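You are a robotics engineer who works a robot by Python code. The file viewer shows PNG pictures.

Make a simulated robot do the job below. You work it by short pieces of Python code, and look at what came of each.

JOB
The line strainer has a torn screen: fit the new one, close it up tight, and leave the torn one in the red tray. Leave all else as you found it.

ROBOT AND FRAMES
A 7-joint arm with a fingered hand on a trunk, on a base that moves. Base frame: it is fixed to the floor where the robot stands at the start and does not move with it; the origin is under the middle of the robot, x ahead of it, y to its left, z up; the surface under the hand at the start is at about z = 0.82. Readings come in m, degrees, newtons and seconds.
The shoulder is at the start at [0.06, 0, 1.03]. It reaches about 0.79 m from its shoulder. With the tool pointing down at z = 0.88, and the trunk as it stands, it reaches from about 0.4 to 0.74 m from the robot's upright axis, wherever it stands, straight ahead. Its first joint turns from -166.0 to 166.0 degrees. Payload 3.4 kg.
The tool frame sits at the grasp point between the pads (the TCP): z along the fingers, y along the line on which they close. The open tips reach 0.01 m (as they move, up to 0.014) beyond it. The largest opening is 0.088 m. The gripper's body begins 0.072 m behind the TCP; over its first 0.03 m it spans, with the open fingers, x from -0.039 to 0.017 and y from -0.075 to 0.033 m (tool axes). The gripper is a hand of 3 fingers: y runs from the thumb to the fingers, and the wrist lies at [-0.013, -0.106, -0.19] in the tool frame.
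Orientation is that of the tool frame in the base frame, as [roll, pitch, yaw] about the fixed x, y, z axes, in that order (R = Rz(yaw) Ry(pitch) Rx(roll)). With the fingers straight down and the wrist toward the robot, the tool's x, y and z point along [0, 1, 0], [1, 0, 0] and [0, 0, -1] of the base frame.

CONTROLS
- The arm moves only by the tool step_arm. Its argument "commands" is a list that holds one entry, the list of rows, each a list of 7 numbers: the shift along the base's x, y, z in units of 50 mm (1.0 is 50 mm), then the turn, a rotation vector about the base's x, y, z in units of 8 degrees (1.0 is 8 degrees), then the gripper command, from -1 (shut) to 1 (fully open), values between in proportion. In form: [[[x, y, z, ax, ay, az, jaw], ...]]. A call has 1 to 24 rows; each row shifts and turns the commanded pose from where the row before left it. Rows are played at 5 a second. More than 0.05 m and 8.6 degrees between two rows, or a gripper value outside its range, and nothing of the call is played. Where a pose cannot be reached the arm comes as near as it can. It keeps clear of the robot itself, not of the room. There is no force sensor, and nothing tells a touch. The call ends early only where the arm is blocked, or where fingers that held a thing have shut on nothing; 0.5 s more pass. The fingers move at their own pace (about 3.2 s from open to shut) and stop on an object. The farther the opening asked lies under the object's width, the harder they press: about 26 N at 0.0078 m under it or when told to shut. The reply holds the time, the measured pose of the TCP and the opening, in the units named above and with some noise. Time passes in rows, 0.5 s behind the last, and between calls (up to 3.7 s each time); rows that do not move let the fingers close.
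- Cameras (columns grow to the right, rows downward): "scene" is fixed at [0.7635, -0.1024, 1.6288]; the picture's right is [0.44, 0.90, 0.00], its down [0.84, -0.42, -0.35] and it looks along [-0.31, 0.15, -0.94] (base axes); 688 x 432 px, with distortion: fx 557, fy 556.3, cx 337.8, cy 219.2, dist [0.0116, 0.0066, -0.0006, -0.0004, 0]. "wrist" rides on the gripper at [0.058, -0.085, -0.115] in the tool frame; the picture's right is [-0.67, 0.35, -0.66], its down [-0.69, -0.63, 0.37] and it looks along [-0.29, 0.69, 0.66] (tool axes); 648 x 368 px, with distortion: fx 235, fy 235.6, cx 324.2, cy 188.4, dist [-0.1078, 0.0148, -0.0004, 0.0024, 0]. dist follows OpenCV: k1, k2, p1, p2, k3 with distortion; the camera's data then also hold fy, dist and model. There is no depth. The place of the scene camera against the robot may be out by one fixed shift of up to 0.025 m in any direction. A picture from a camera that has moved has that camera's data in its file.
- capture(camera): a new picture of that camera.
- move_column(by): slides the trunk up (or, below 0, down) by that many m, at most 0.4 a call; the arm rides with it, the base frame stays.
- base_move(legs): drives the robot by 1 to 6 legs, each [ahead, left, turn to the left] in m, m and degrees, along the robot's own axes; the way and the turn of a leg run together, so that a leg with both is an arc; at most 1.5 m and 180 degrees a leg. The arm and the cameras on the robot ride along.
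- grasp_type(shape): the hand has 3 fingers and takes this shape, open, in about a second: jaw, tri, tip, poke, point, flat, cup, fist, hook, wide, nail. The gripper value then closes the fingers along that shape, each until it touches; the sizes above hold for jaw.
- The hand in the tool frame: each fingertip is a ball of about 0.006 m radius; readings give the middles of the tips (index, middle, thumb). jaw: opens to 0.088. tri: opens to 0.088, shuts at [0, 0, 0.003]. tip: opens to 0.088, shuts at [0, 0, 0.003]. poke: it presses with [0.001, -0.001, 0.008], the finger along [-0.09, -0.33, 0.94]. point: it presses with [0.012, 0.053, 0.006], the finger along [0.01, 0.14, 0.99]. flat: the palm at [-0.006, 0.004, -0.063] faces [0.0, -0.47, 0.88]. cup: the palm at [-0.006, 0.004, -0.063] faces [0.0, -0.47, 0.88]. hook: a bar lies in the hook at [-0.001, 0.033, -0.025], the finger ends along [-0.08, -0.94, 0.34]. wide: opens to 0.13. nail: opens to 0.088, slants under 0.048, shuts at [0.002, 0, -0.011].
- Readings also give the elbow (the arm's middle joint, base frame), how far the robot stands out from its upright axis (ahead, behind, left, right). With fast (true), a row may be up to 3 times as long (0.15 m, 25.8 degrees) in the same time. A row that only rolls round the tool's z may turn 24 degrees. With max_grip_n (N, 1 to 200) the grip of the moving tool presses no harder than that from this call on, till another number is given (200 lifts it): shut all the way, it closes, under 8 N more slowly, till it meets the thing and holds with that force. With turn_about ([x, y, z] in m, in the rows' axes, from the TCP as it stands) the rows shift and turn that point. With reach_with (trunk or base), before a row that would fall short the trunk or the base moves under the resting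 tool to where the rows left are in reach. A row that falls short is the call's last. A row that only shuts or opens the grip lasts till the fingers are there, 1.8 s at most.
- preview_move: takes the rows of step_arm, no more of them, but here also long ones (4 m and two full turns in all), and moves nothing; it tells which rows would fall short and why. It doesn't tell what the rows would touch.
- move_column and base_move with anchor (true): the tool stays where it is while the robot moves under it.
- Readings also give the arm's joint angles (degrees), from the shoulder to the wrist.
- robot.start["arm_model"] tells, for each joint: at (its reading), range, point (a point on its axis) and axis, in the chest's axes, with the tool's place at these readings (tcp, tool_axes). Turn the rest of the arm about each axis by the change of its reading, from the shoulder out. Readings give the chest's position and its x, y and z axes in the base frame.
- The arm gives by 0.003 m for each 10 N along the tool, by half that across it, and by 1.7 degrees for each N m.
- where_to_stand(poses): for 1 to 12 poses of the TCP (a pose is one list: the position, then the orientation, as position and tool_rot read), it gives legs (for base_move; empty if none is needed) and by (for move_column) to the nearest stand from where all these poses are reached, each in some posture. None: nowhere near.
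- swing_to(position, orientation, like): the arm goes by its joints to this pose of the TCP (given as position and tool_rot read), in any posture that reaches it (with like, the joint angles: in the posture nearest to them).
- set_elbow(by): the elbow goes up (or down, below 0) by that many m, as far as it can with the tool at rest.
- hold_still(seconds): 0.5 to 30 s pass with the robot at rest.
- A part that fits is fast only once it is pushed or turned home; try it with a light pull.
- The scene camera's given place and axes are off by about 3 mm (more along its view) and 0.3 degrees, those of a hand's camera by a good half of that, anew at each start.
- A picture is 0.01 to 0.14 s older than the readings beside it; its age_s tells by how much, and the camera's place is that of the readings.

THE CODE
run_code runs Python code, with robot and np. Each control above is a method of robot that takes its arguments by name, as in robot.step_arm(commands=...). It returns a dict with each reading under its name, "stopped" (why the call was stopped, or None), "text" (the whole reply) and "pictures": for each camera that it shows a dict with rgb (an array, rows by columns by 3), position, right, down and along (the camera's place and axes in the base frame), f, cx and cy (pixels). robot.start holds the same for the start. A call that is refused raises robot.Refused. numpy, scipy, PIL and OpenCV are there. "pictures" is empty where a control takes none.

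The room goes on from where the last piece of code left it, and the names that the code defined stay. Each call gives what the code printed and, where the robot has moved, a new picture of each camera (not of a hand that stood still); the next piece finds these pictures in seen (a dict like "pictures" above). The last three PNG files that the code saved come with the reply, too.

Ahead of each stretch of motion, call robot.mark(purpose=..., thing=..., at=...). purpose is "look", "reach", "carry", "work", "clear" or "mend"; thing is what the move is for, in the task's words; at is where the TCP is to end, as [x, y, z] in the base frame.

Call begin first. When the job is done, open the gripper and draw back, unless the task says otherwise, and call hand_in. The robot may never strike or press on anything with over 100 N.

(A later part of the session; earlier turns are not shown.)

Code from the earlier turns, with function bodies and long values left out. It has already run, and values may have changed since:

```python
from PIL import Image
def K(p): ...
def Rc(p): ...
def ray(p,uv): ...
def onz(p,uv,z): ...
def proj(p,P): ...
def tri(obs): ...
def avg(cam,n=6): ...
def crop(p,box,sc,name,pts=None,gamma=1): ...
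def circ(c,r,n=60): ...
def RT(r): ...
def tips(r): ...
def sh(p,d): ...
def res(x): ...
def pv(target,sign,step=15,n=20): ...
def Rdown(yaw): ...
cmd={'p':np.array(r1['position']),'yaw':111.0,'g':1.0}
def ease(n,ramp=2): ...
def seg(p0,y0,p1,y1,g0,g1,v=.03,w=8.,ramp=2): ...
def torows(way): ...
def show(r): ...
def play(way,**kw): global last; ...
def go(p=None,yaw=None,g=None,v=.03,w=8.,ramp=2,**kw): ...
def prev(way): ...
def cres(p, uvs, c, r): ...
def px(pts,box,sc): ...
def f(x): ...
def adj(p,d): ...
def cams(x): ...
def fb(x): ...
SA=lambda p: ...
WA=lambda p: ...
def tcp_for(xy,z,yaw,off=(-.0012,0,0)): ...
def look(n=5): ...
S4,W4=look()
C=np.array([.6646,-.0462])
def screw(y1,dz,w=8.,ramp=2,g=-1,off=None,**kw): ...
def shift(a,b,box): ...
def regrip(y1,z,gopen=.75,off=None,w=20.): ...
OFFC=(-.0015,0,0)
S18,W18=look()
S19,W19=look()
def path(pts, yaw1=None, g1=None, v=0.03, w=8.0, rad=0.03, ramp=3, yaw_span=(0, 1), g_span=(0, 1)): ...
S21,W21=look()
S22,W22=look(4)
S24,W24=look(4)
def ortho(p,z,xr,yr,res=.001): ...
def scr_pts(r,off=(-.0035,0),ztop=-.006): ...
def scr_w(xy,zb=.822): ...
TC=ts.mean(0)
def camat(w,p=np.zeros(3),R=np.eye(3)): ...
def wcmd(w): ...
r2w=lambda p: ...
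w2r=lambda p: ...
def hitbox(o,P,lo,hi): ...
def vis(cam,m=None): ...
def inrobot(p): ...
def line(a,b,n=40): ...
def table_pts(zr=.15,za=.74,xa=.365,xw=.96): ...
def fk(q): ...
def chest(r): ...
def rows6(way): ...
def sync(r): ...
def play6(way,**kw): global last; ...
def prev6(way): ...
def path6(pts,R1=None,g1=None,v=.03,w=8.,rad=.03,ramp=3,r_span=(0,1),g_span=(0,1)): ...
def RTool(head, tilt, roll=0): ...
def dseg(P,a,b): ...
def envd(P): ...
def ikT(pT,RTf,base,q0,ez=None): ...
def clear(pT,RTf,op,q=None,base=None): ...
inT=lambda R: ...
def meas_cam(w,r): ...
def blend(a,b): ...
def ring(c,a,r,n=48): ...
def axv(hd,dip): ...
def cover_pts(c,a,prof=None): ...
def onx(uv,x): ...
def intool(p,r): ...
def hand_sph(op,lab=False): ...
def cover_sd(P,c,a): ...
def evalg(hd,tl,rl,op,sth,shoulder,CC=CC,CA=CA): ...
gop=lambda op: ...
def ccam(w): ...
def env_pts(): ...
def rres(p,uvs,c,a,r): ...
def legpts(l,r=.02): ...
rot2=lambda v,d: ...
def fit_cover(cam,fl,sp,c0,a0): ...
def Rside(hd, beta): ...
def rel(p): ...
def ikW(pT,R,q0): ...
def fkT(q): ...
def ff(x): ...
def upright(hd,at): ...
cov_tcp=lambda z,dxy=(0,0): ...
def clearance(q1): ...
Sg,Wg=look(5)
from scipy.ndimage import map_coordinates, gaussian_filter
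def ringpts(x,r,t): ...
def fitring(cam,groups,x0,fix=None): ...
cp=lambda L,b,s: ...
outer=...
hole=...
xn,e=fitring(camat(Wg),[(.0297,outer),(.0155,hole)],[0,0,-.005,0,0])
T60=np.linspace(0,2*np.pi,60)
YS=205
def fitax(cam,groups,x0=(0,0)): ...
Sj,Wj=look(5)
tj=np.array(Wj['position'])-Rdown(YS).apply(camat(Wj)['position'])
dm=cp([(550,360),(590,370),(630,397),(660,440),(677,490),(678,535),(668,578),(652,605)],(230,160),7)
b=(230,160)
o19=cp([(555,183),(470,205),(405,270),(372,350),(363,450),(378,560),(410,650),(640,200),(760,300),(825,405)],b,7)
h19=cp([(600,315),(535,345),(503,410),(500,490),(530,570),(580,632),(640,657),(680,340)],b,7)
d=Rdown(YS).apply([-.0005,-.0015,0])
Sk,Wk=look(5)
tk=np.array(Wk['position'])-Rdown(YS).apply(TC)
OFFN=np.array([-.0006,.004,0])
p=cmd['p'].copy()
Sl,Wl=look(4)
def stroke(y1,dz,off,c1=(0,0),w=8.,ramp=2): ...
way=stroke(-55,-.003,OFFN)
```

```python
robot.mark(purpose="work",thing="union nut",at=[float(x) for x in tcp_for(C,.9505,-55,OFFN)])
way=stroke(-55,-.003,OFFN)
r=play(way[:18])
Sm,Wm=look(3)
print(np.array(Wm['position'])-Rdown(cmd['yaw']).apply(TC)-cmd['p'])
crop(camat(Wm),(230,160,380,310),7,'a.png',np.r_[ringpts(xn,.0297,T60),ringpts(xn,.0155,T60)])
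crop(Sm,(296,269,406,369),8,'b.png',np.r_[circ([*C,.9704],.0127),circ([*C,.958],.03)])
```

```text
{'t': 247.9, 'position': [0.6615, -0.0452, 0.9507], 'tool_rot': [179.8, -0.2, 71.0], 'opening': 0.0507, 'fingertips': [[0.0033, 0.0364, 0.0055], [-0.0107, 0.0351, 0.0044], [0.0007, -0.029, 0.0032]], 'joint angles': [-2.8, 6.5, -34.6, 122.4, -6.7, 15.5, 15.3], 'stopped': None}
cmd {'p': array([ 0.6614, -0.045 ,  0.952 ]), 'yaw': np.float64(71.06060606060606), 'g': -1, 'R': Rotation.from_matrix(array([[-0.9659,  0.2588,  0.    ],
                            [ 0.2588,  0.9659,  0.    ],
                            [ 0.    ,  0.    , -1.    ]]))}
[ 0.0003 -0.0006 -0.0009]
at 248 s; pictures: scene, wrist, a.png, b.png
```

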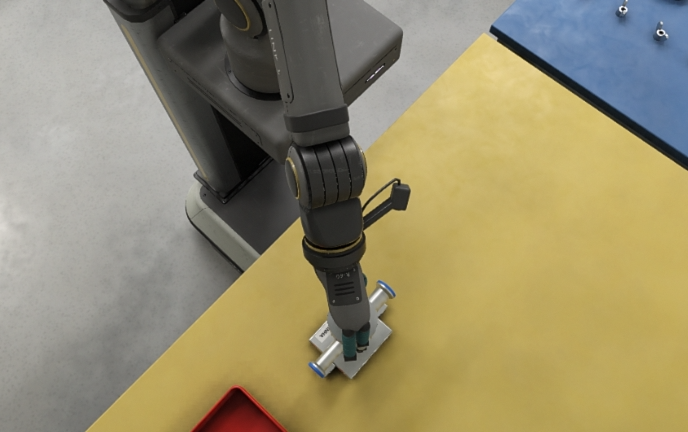

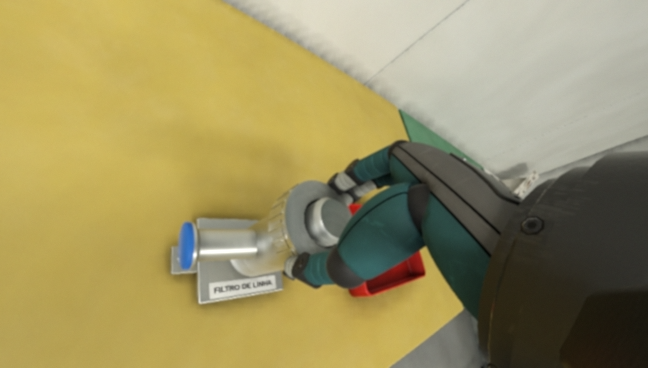

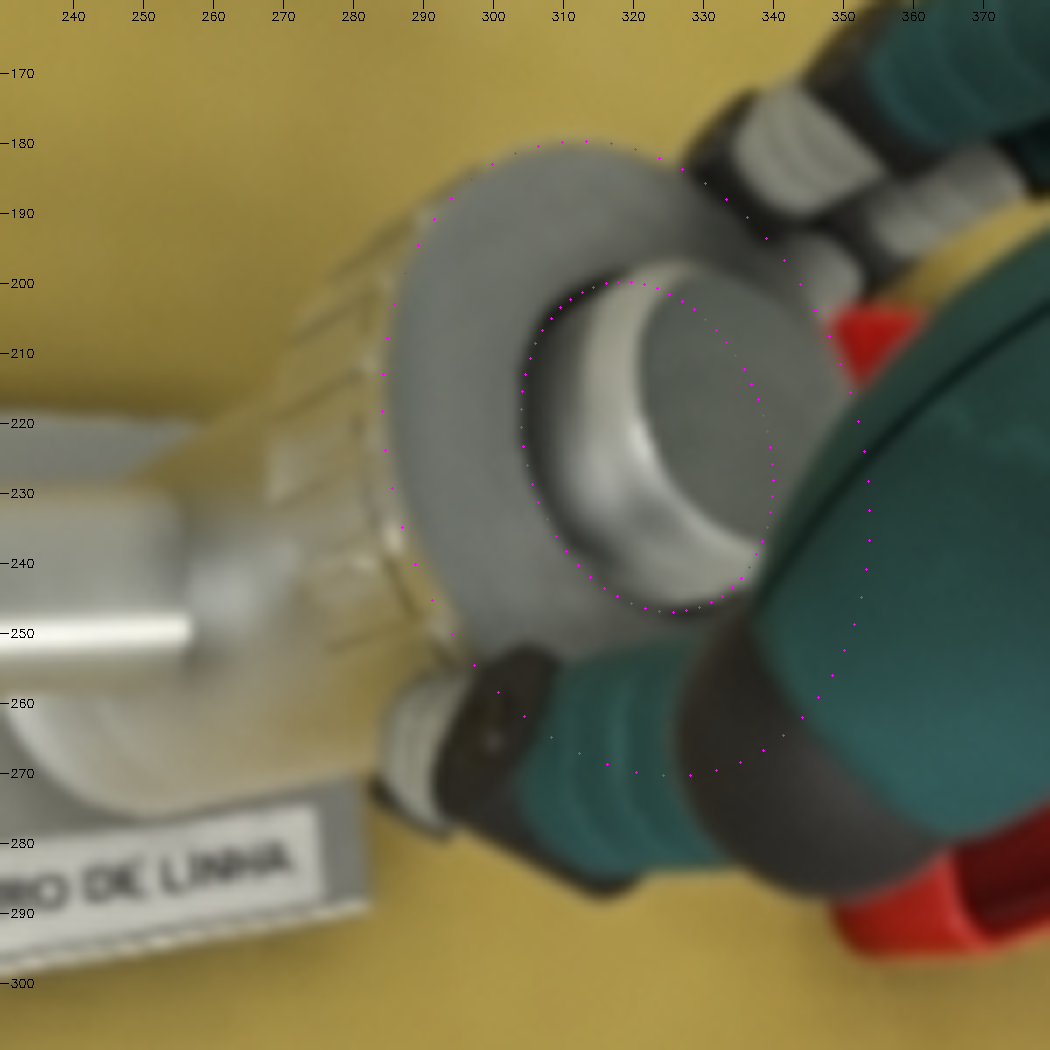

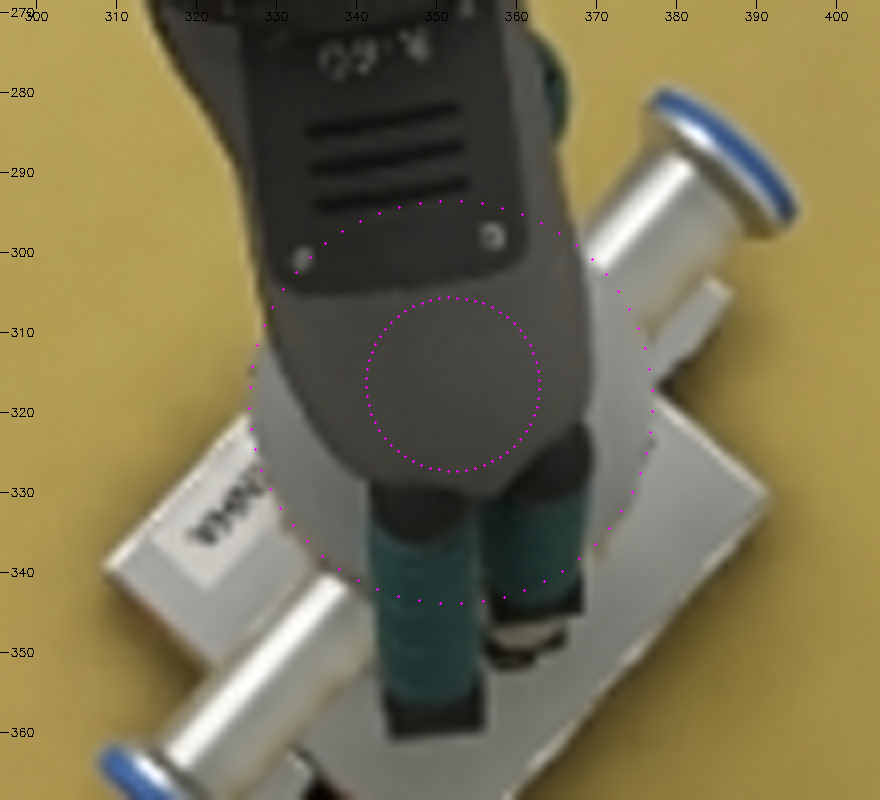

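```python
r=play(way[18:])
Sn,Wn=look(4)
print(np.array(Wn['position'])-Rdown(cmd['yaw']).apply(TC)-cmd['p'])
crop(camat(Wn),(230,160,380,310),7,'a.png',np.r_[ringpts(xn,.0297,T60),ringpts(xn,.0155,T60)])
crop(W4,(230,160,380,310),7,'b.png')
pb=tcp_for(C,.950,210,OFFC)
prev([(pb,y,.8) for _,y,_ in seg(pb,-55,pb,215,0,0,w=20,ramp=2)])
```

```text
{'t': 252.1, 'position': [0.6682, -0.0434, 0.9507], 'tool_rot': [180.0, -0.1, -55.0], 'opening': 0.0506, 'fingertips': [[0.0033, 0.0364, 0.0055], [-0.0093, 0.0345, 0.004], [-0.0005, -0.0287, 0.003]], 'joint angles': [-6.5, 55.0, -52.6, 65.0, 11.7, 99.7, 125.6], 'stopped': None}
cmd {'p': array([ 0.6682, -0.0444,  0.9505]), 'yaw': np.float64(-55.0), 'g': -1, 'R': Rotation.from_matrix(array([[-0.9659,  0.2588,  0.    ],
                            [ 0.2588,  0.9659,  0.    ],
                            [ 0.    ,  0.    , -1.    ]]))}
[ 0.0004 -0.001   0.0006]
every row is in reach
at 252 s; pictures: scene, wrist, a.png, b.png
```

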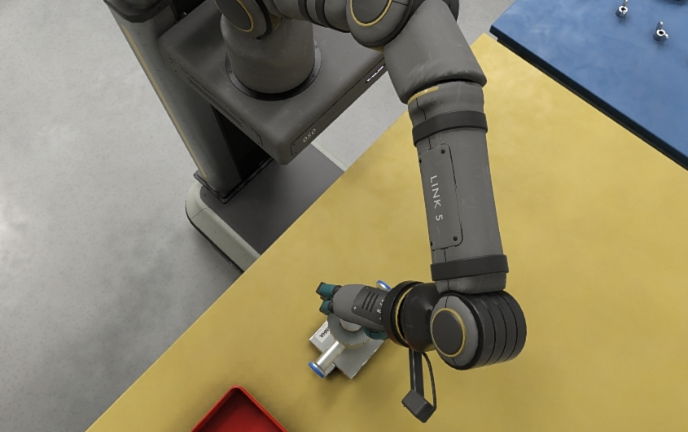

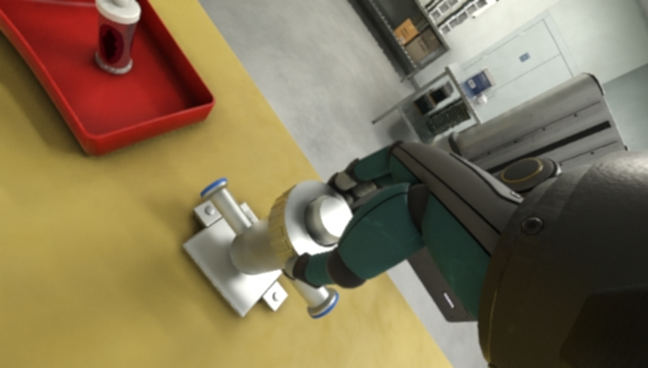

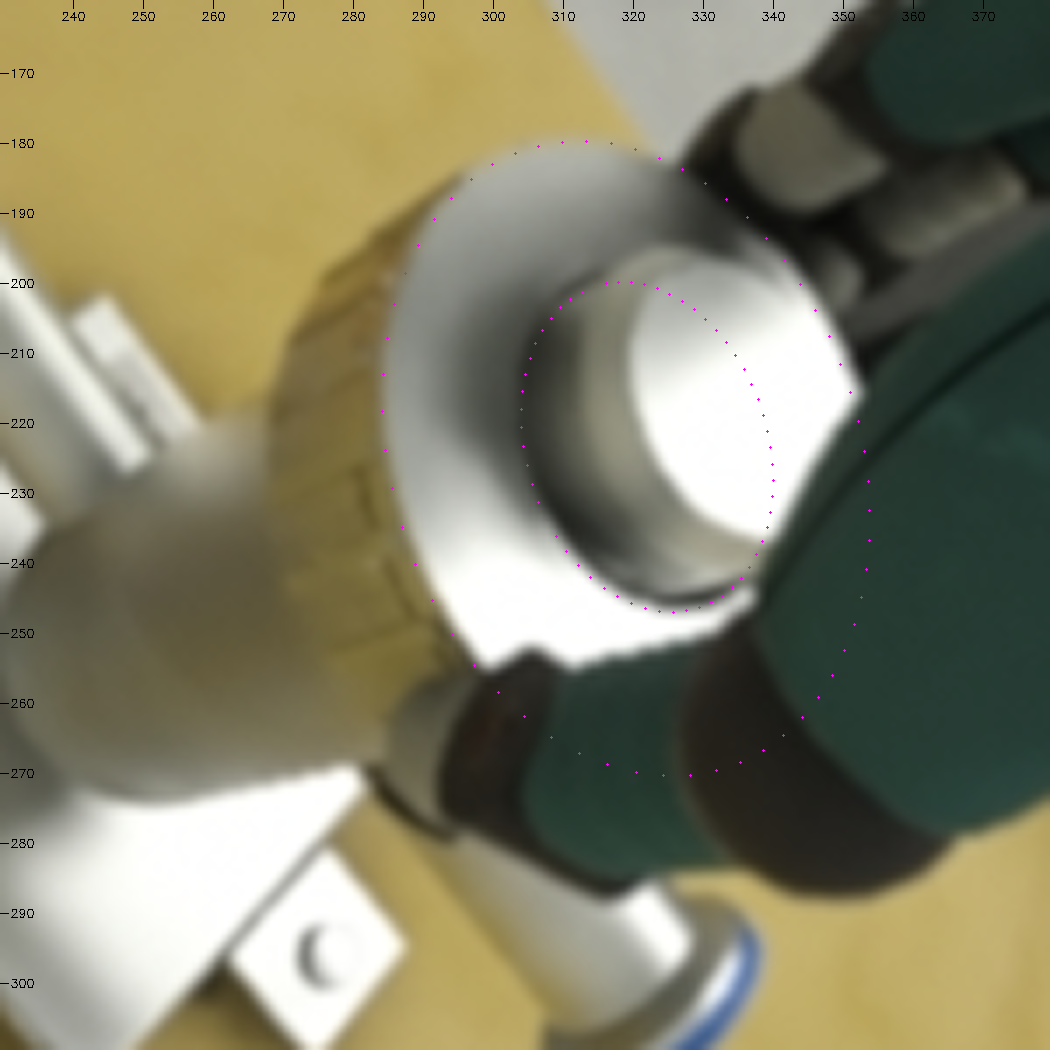

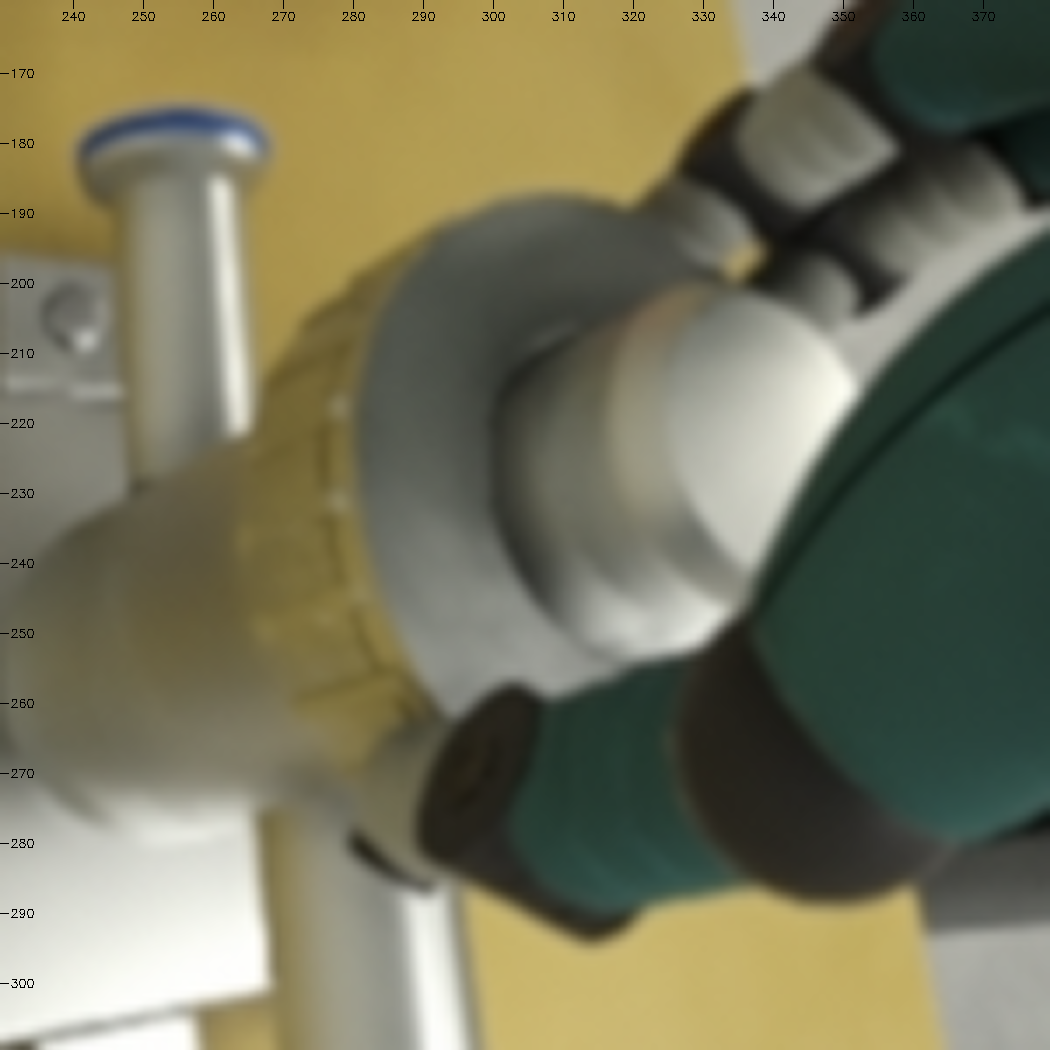

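```python
def regrip2(y1,z,off,c=(0,0),gopen=.78,w=20.):
    y0=cmd['yaw'];pb=tcp_for(C+np.array(c),z,y1,off)
    way=[(cmd['p'].copy(),y0,gopen)]
    way+=[(pb,y,gopen) for _,y,_ in seg(pb,y0,pb,y1,0,0,w=w,ramp=2)]
    way+=[(pb,y1,gopen),(pb,y1,-1)]
    return way
OFF2=np.array([-.0015,.001,0])
way=regrip2(210,.9515,OFF2,c=(.0005,-.0007));print(np.round(torows(way)[:3],2));prev(way)
r=play(way)
So,Wo=look(3)
print(np.array(Wo['position'])-Rdown(cmd['yaw']).apply(TC)-cmd['p'])
ref=lambda off,z:np.r_[circ([off[0],off[1],z],.030),circ([off[0],off[1],z],.0157)]
crop(camat(Wo),(230,160,380,310),7,'a.png',ref(OFF2,-.005))
```

```text
[[ 0.    0.    0.    0.    0.    0.    0.78]
 [-0.08 -0.08  0.02  0.    0.    0.79  0.78]
 [ 0.    0.    0.    0.    0.    1.58  0.78]]
every row is in reach
{'t': 259.1, 'position': [0.6644, -0.0495, 0.95], 'tool_rot': [-180.0, 0.2, -149.9], 'opening': 0.0477, 'fingertips': [[0.005, 0.0332, 0.0028], [-0.0102, 0.0341, 0.0023], [0.0003, -0.031, 0.003]], 'joint angles': [43.6, 46.8, 7.2, 61.2, 19.6, 99.8, -138.2], 'stopped': None}
cmd {'p': array([ 0.6643, -0.0485,  0.9515]), 'yaw': 210, 'g': -1, 'R': Rotation.from_matrix(array([[-0.9659,  0.2588,  0.    ],
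                            [ 0.2588,  0.9659,  0.    ],
                            [ 0.    ,  0.    , -1.    ]]))}
[-0.0003 -0.0007 -0.0012]
at 259 s; pictures: scene, wrist, a.png
```

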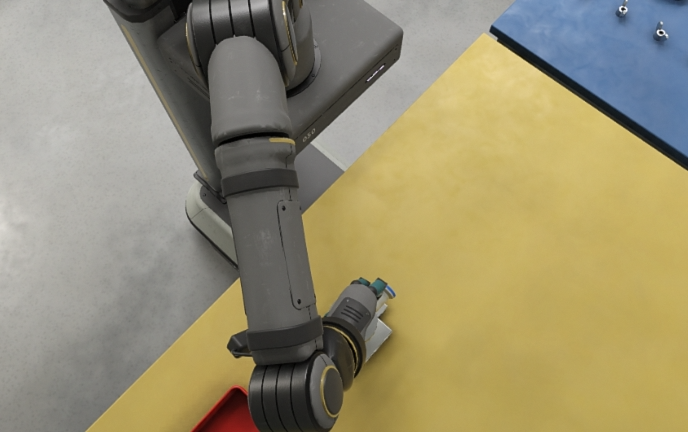

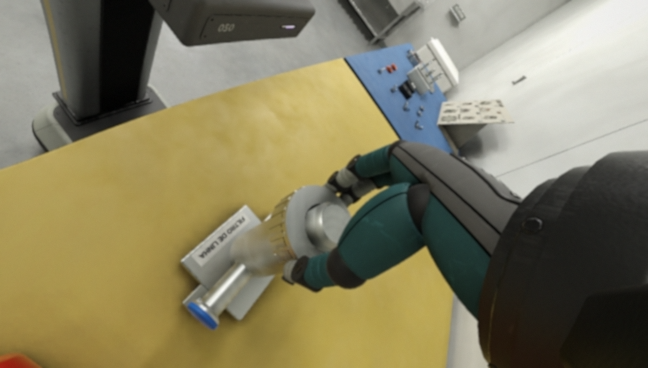

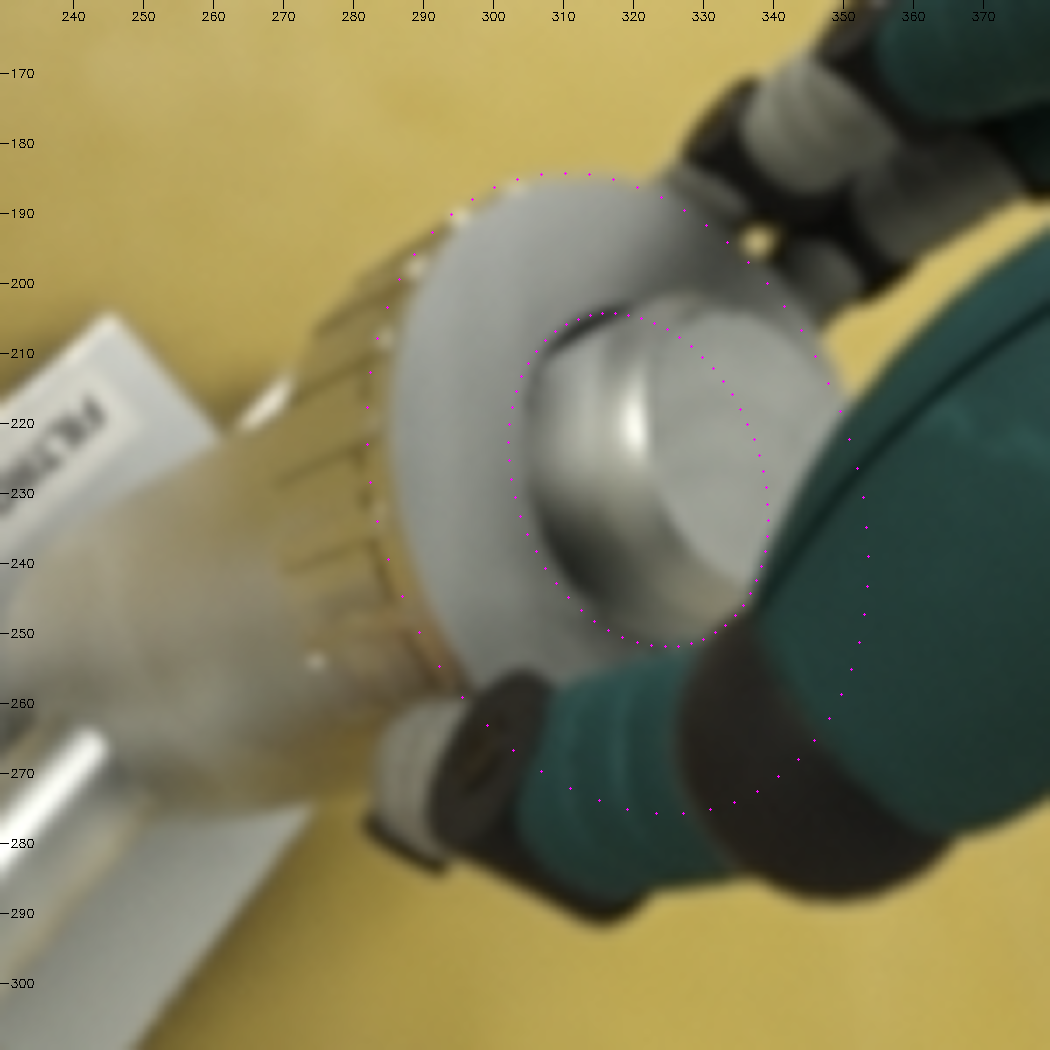

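```python
robot.mark(purpose="work",thing="union nut",at=[float(x) for x in tcp_for(C,.9485,-55,OFF2)])
way=stroke(-55,-.003,OFF2);prev(way[1::2])
r=play(way)
Sp,Wp=look(3)
print(np.array(Wp['position'])-Rdown(cmd['yaw']).apply(TC)-cmd['p'])
crop(camat(Wp),(230,160,380,310),7,'a.png',ref(OFF2,-.005))
if abs(r['tool_rot'][2]+55)<.6 and r['opening']>.043:
    way=regrip2(210,.9492,OFF2,c=(.0003,-.0005));prev(way)
    r=play(way)
    Sq,Wq=look(3)
    print(np.array(Wq['position'])-Rdown(cmd['yaw']).apply(TC)-cmd['p'])
    crop(camat(Wq),(230,160,380,310),7,'b.png',ref(OFF2,-.005))
```

```text
every row is in reach
{'t': 264.5, 'position': [0.6652, -0.0444, 0.9495], 'tool_rot': [-180.0, -0.1, 31.0], 'opening': 0.0455, 'fingertips': [[0.0067, 0.0336, 0.003], [-0.0094, 0.0325, 0.0024], [0.0005, -0.0306, 0.0016]], 'joint angles': [-13.3, 16.0, -36.3, 113.0, -35.8, 39.5, 84.7], 'stopped': None}
{'t': 267.4, 'position': [0.6666, -0.0473, 0.9475], 'tool_rot': [180.0, -0.4, -54.9], 'opening': 0.0455, 'fingertips': [[0.0068, 0.0321, 0.0028], [-0.0076, 0.0322, 0.0025], [-0.0015, -0.0322, 0.003]], 'joint angles': [0.4, 49.1, -37.1, 66.3, 0.4, 97.8, 132.2], 'stopped': None}
cmd {'p': array([ 0.6663, -0.0469,  0.9485]), 'yaw': np.float64(-55.0), 'g': -1, 'R': Rotation.from_matrix(array([[-0.9659,  0.2588,  0.    ],
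                            [ 0.2588,  0.9659,  0.    ],
                            [ 0.    ,  0.    , -1.    ]]))}
[-0.0007  0.001   0.0003]
every row is in reach
{'t': 275.1, 'position': [0.6633, -0.049, 0.9493], 'tool_rot': [-179.9, 0.1, -149.9], 'opening': 0.0459, 'fingertips': [[0.0049, 0.0321, 0.0031], [-0.0084, 0.034, 0.0028], [0.0008, -0.0311, 0.0032]], 'joint angles': [54.1, 49.0, 26.4, 61.7, 7.5, 97.8, -131.5], 'stopped': None}
cmd {'p': array([ 0.6641, -0.0483,  0.9492]), 'yaw': 210, 'g': -1, 'R': Rotation.from_matrix(array([[-0.9659,  0.2588,  0.    ],
                            [ 0.2588,  0.9659,  0.    ],
                            [ 0.    ,  0.    , -1.    ]]))}
[-0.0018 -0.002  -0.0009]
at 275 s; pictures: scene, wrist, a.png, b.png
```

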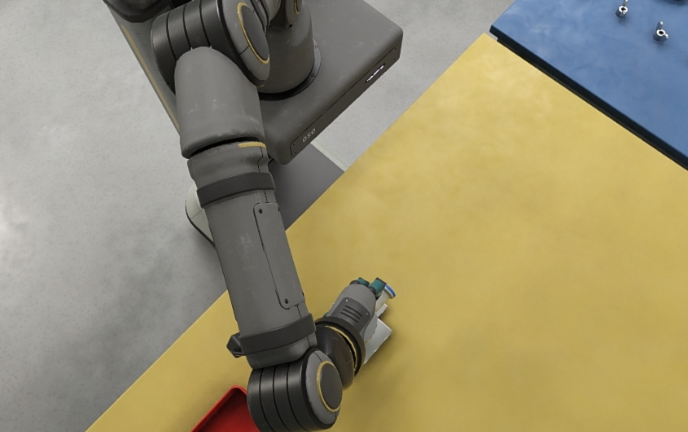

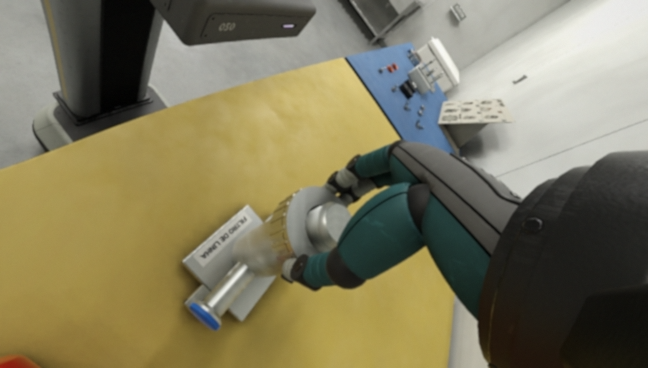

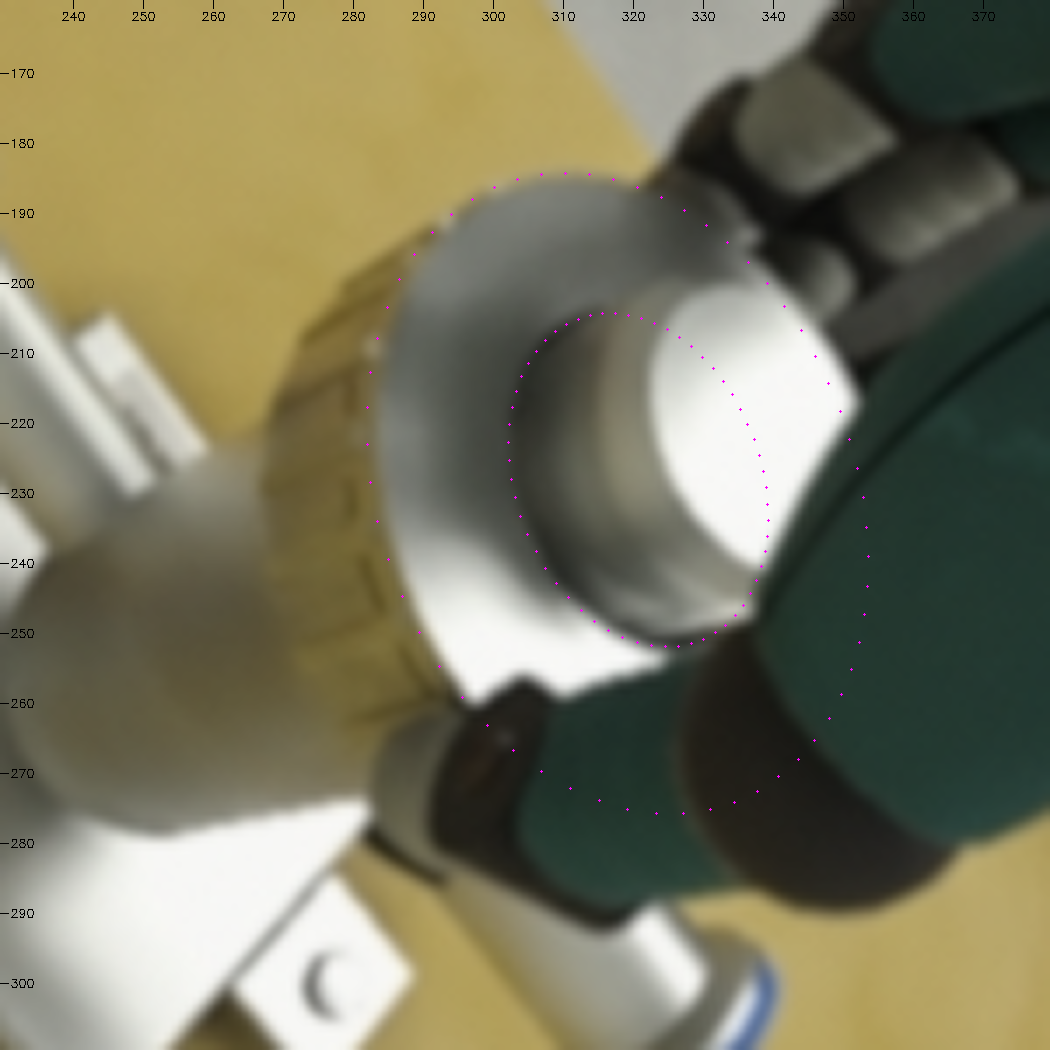

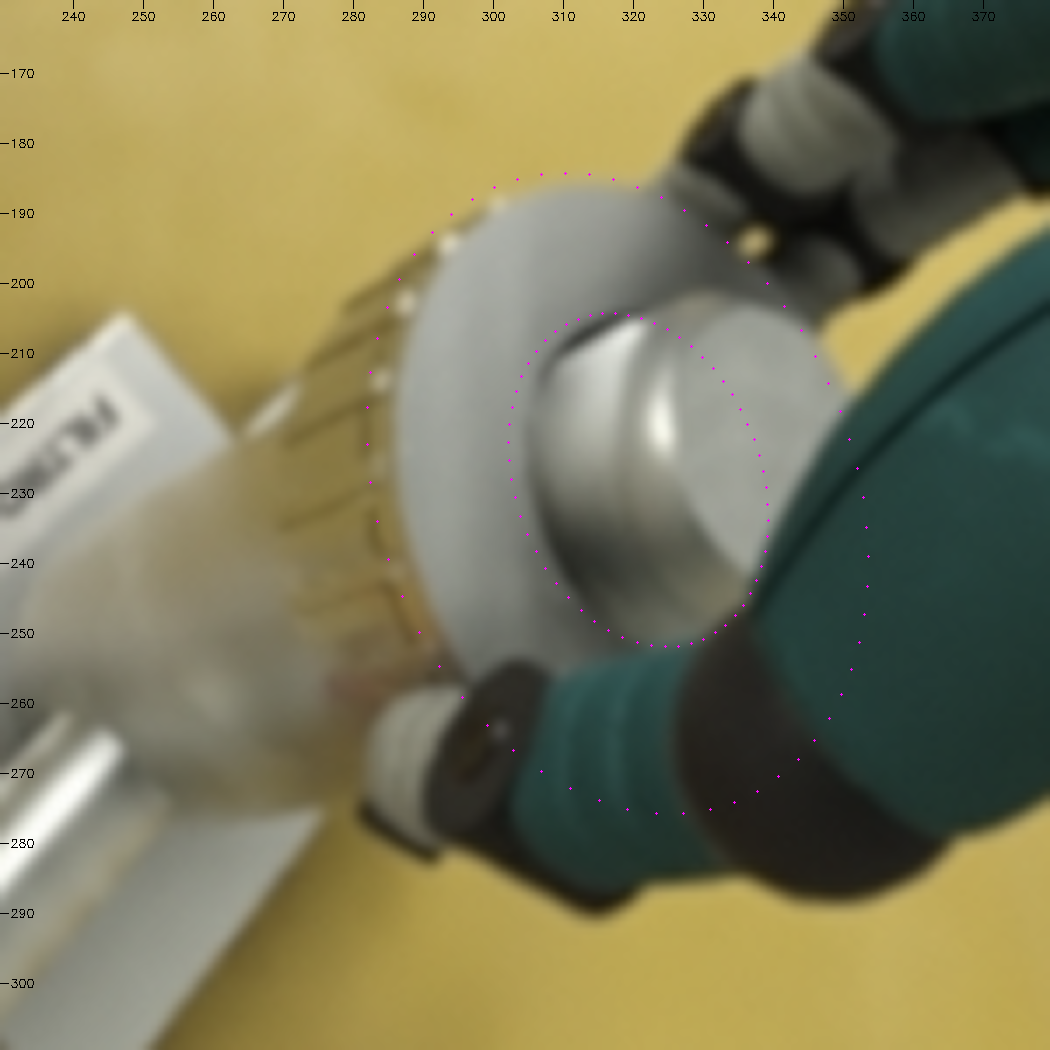

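```python
robot.mark(purpose="work",thing="union nut",at=[float(x) for x in tcp_for(C,.9462,-55,OFF2)])
way=stroke(-55,-.003,OFF2);prev(way[1::2])
r=play(way[:24])
Sr,Wr=look(3)
crop(camat(Wr),(230,160,380,310),7,'a.png',ref(OFF2,-.005))
if abs(r['tool_rot'][2]-cmd['yaw'])<.5 and r['opening']>.043:
    r=play(way[24:])
    Ss,Ws=look(3)
    print(np.array(Ws['position'])-Rdown(cmd['yaw']).apply(TC)-cmd['p'])
    crop(camat(Ws),(230,160,380,310),7,'b.png',ref(OFF2,-.005))
```

```text
every row is in reach
{'t': 280.5, 'position': [0.6666, -0.0439, 0.9464], 'tool_rot': [179.9, -0.3, 31.0], 'opening': 0.0453, 'fingertips': [[0.006, 0.0314, 0.004], [-0.0084, 0.034, 0.0028], [-0.0007, -0.0312, 0.0032]], 'joint angles': [4.3, 14.0, -16.7, 113.1, -43.6, 41.8, 90.2], 'stopped': None}
cmd {'p': array([ 0.6655, -0.0447,  0.9472]), 'yaw': np.float64(30.735294117647044), 'g': -1, 'R': Rotation.from_matrix(array([[-0.9659,  0.2588,  0.    ],
                            [ 0.2588,  0.9659,  0.    ],
                            [ 0.    ,  0.    , -1.    ]]))}
{'t': 283.5, 'position': [0.668, -0.0481, 0.9459], 'tool_rot': [179.8, -0.2, -54.8], 'opening': 0.0453, 'fingertips': [[0.006, 0.0314, 0.004], [-0.0087, 0.0341, 0.0031], [0.0017, -0.0312, 0.0036]], 'joint angles': [9.6, 46.0, -20.5, 65.9, -9.8, 98.3, 138.8], 'stopped': None}
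cmd {'p': array([ 0.6663, -0.0469,  0.9462]), 'yaw': np.float64(-55.0), 'g': -1, 'R': Rotation.from_matrix(array([[-0.9659,  0.2588,  0.    ],
                            [ 0.2588,  0.9659,  0.    ],
                            [ 0.    ,  0.    , -1.    ]]))}
[ 0.0006  0.0003 -0.0007]
at 284 s; pictures: scene, wrist, a.png, b.png
```

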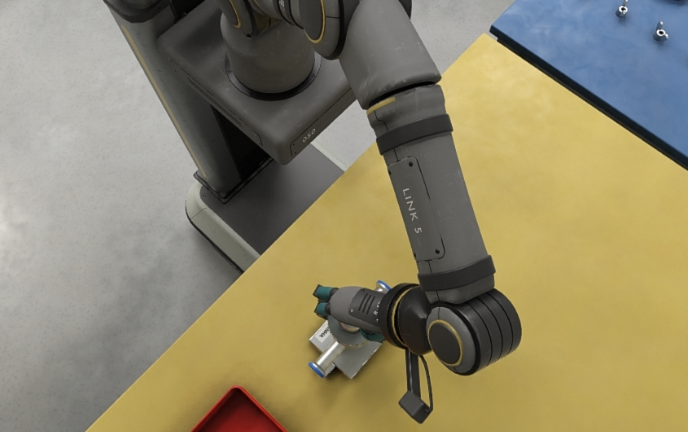

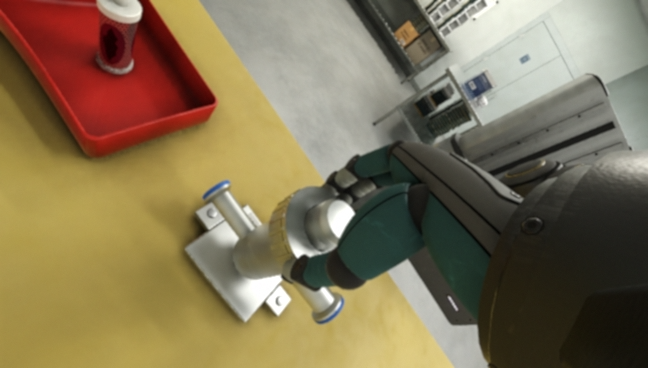

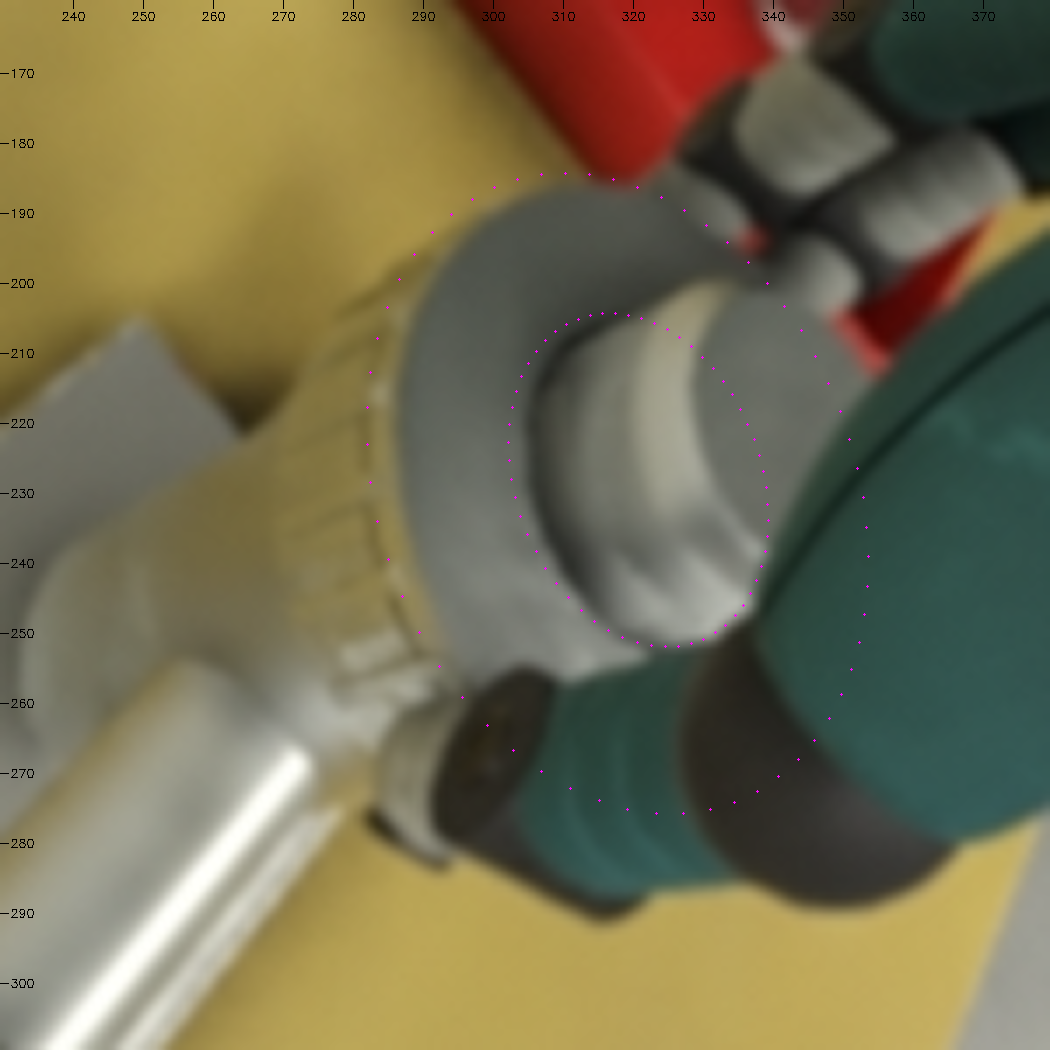

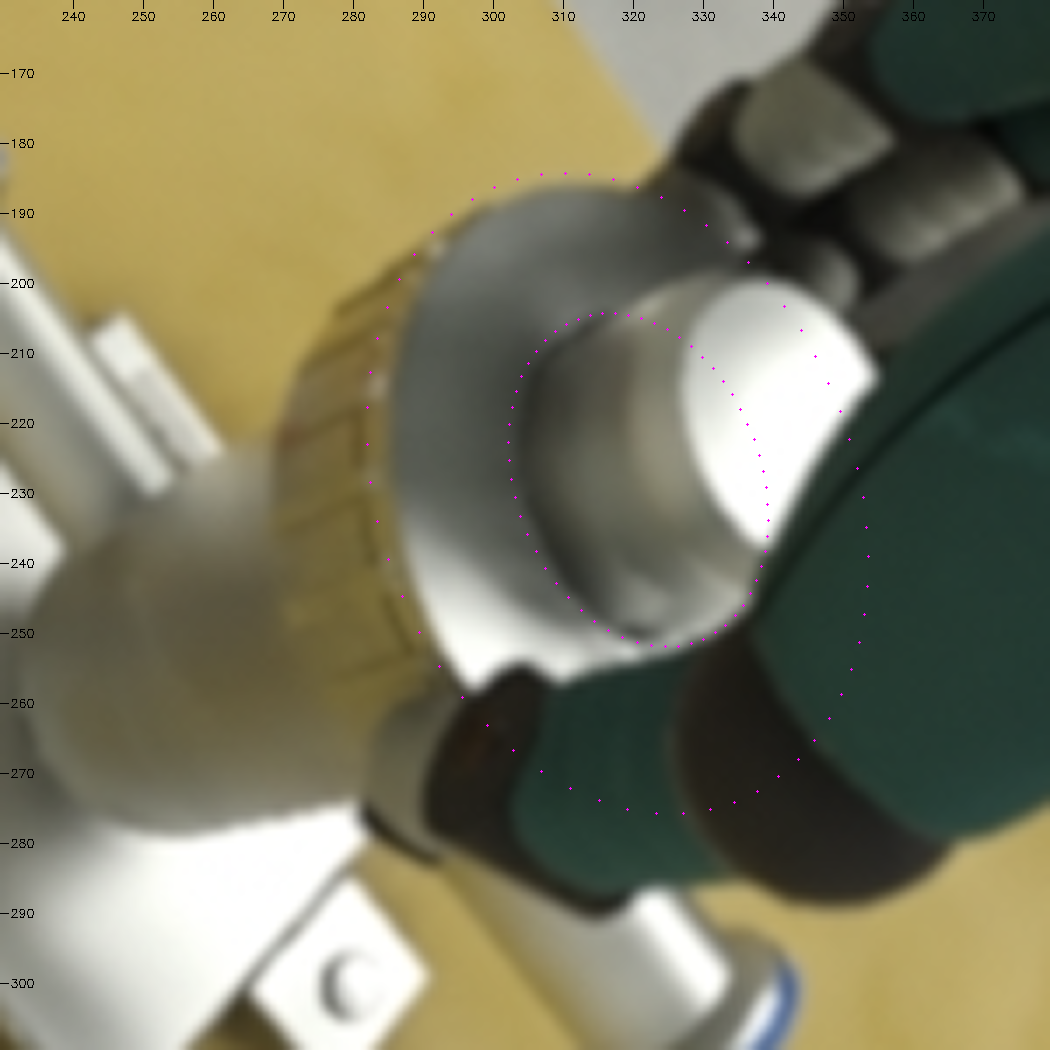

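```python
way=regrip2(160,.9458,OFF2);prev(way)
r=play(way)
St,Wt=look(3)
print(np.array(Wt['position'])-Rdown(cmd['yaw']).apply(TC)-cmd['p'])
crop(camat(Wt),(230,160,380,310),7,'a.png',ref(OFF2,-.005))
r=play(stroke(85,-.0008,OFF2,w=7))
Su,Wu=look(3)
crop(camat(Wu),(230,160,380,310),7,'b.png',ref(OFF2,-.005))
```

```text
every row is in reach
{'t': 289.9, 'position': [0.6607, -0.0461, 0.945], 'tool_rot': [179.9, -0.2, 160.5], 'opening': 0.0472, 'fingertips': [[0.0054, 0.031, 0.0037], [-0.0087, 0.0341, 0.0031], [-0.0007, -0.0328, 0.0029]], 'joint angles': [75.5, 35.2, 40.3, 90.9, 17.2, 62.3, -98.4], 'stopped': None}
cmd {'p': array([ 0.6628, -0.0466,  0.9458]), 'yaw': 160, 'g': -1, 'R': Rotation.from_matrix(array([[-0.9659,  0.2588,  0.    ],
                            [ 0.2588,  0.9659,  0.    ],
                            [ 0.    ,  0.    , -1.    ]]))}
[-0.0003  0.     -0.0009]
{'t': 293.1, 'position': [0.6649, -0.0438, 0.9425], 'tool_rot': [179.9, -0.1, 85.6], 'opening': 0.0452, 'fingertips': [[0.005, 0.0321, 0.0033], [-0.0096, 0.0331, 0.0042], [0.0013, -0.031, 0.0032]], 'joint angles': [54.9, 8.1, 21.0, 121.4, 11.9, 14.9, -20.3], 'stopped': None}
cmd {'p': array([ 0.6637, -0.0446,  0.945 ]), 'yaw': np.float64(85.0), 'g': -1, 'R': Rotation.from_matrix(array([[-0.9659,  0.2588,  0.    ],
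                            [ 0.2588,  0.9659,  0.    ],
                            [ 0.    ,  0.    , -1.    ]]))}
at 293 s; pictures: scene, wrist, a.png, b.png
```

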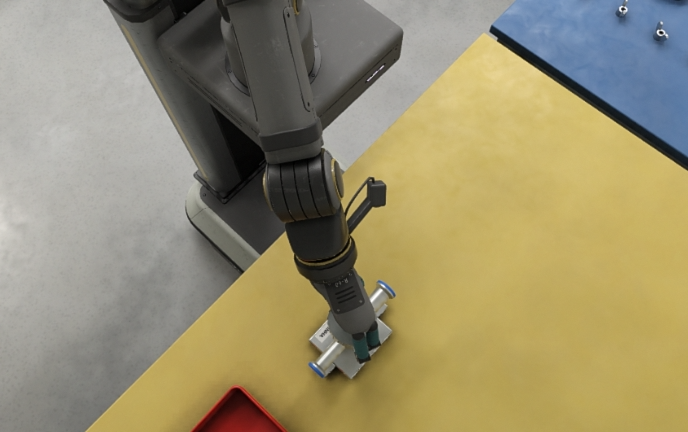

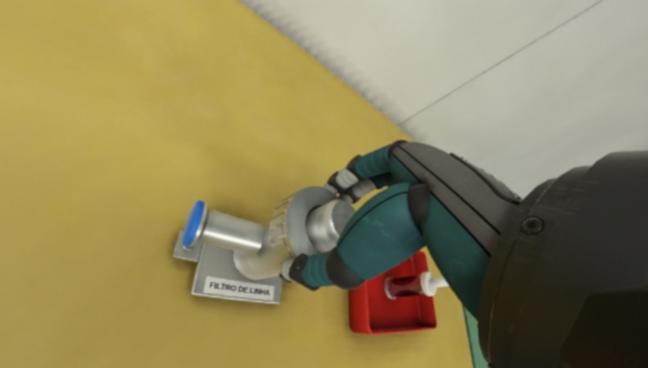

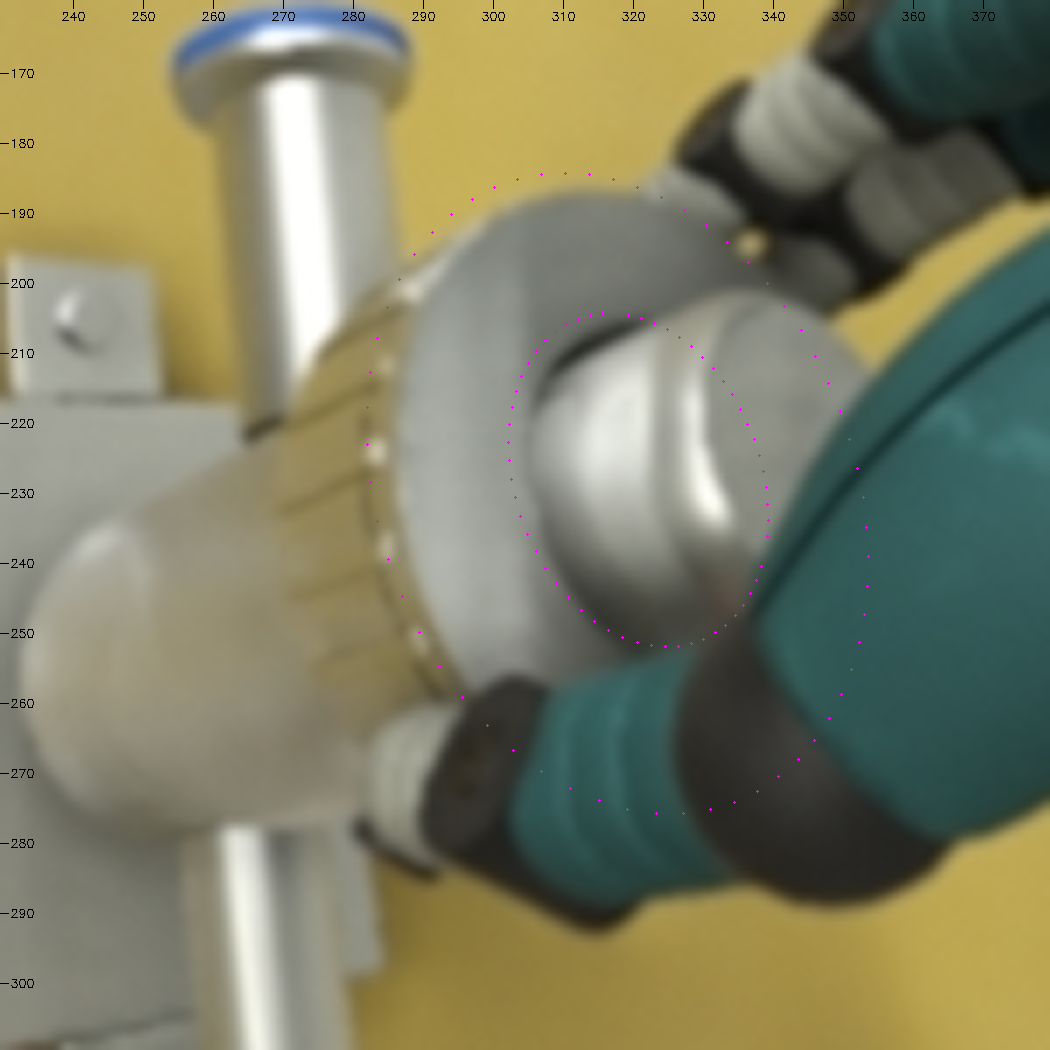

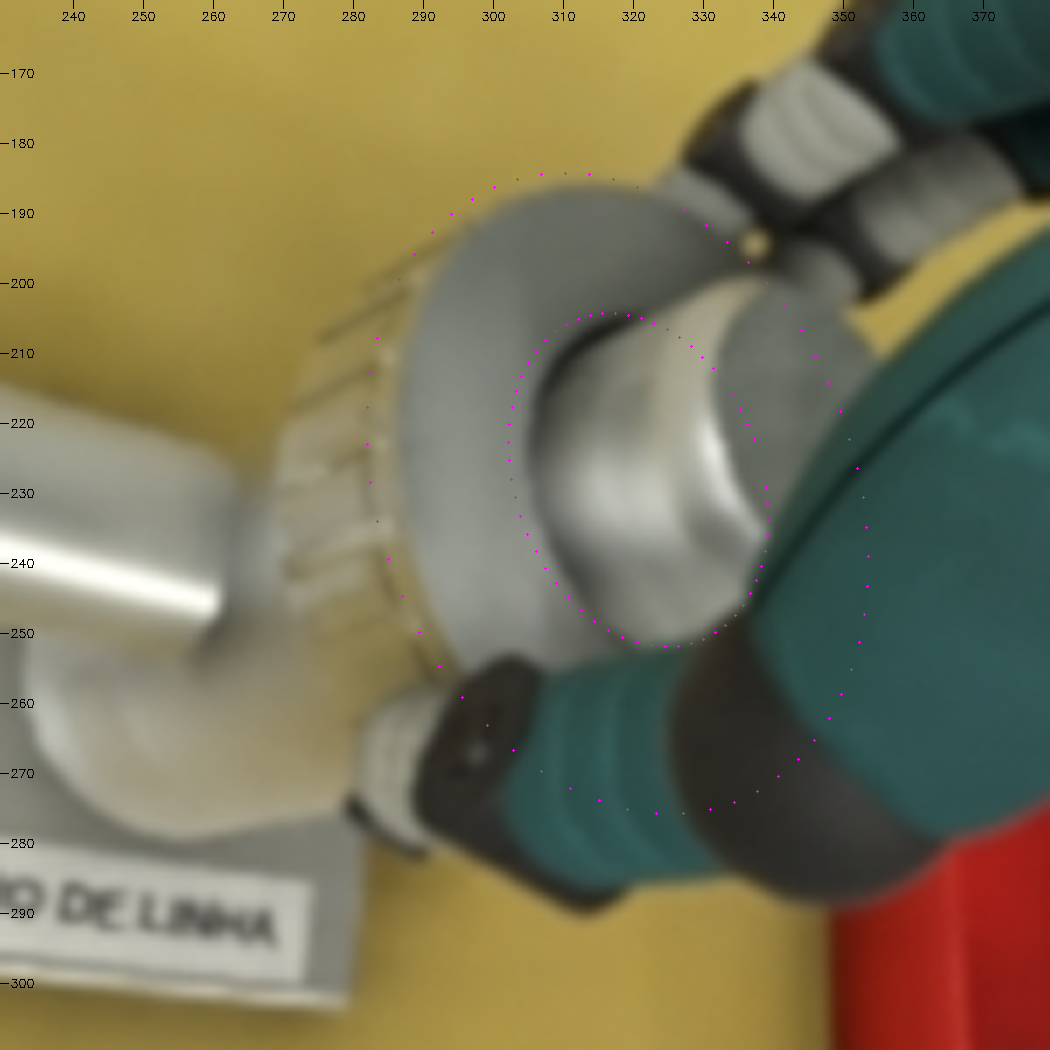

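```python
def unwrap(w,cx=-.0022,cy=.0,zt=-.0075,r_=.031):
    th=np.radians(np.arange(-75,40,.125));zs=np.linspace(zt-.003,zt+.02,90)
    TH,Z=np.meshgrid(th,zs)
    uv=proj(camat(w),np.c_[cx+r_*np.cos(TH.ravel()),cy+r_*np.sin(TH.ravel()),Z.ravel()])
    g=w['rgb'].astype(float).mean(2)
    a=map_coordinates(g,[uv[:,1],uv[:,0]],order=3).reshape(TH.shape)
    a=a-gaussian_filter(a,(0,40))
    return np.clip(128+a*5,0,255).astype(np.uint8)
r=play(stroke(63,-.0002,OFF2,w=5))
Sv,Wv=look(4)
crop(camat(Wv),(230,160,380,310),7,'a.png',ref(OFF2,-.005))
Image.fromarray(np.concatenate([unwrap(w) for w in (Wt,Wu,Wv)])).save('b.png')
```

```text
{'t': 295.1, 'position': [0.6652, -0.0438, 0.9434], 'tool_rot': [179.9, -0.4, 63.4], 'opening': 0.0451, 'fingertips': [[0.005, 0.0321, 0.0033], [-0.008, 0.0331, 0.0037], [0.0005, -0.031, 0.0025]], 'joint angles': [25.6, 7.4, -2.4, 121.7, -36.3, 18.8, 50.8], 'stopped': None}
cmd {'p': array([ 0.6644, -0.0444,  0.9448]), 'yaw': np.float64(63.0), 'g': -1, 'R': Rotation.from_matrix(array([[-0.9659,  0.2588,  0.    ],
                            [ 0.2588,  0.9659,  0.    ],
                            [ 0.    ,  0.    , -1.    ]]))}
at 295 s; pictures: scene, wrist, a.png, b.png
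```

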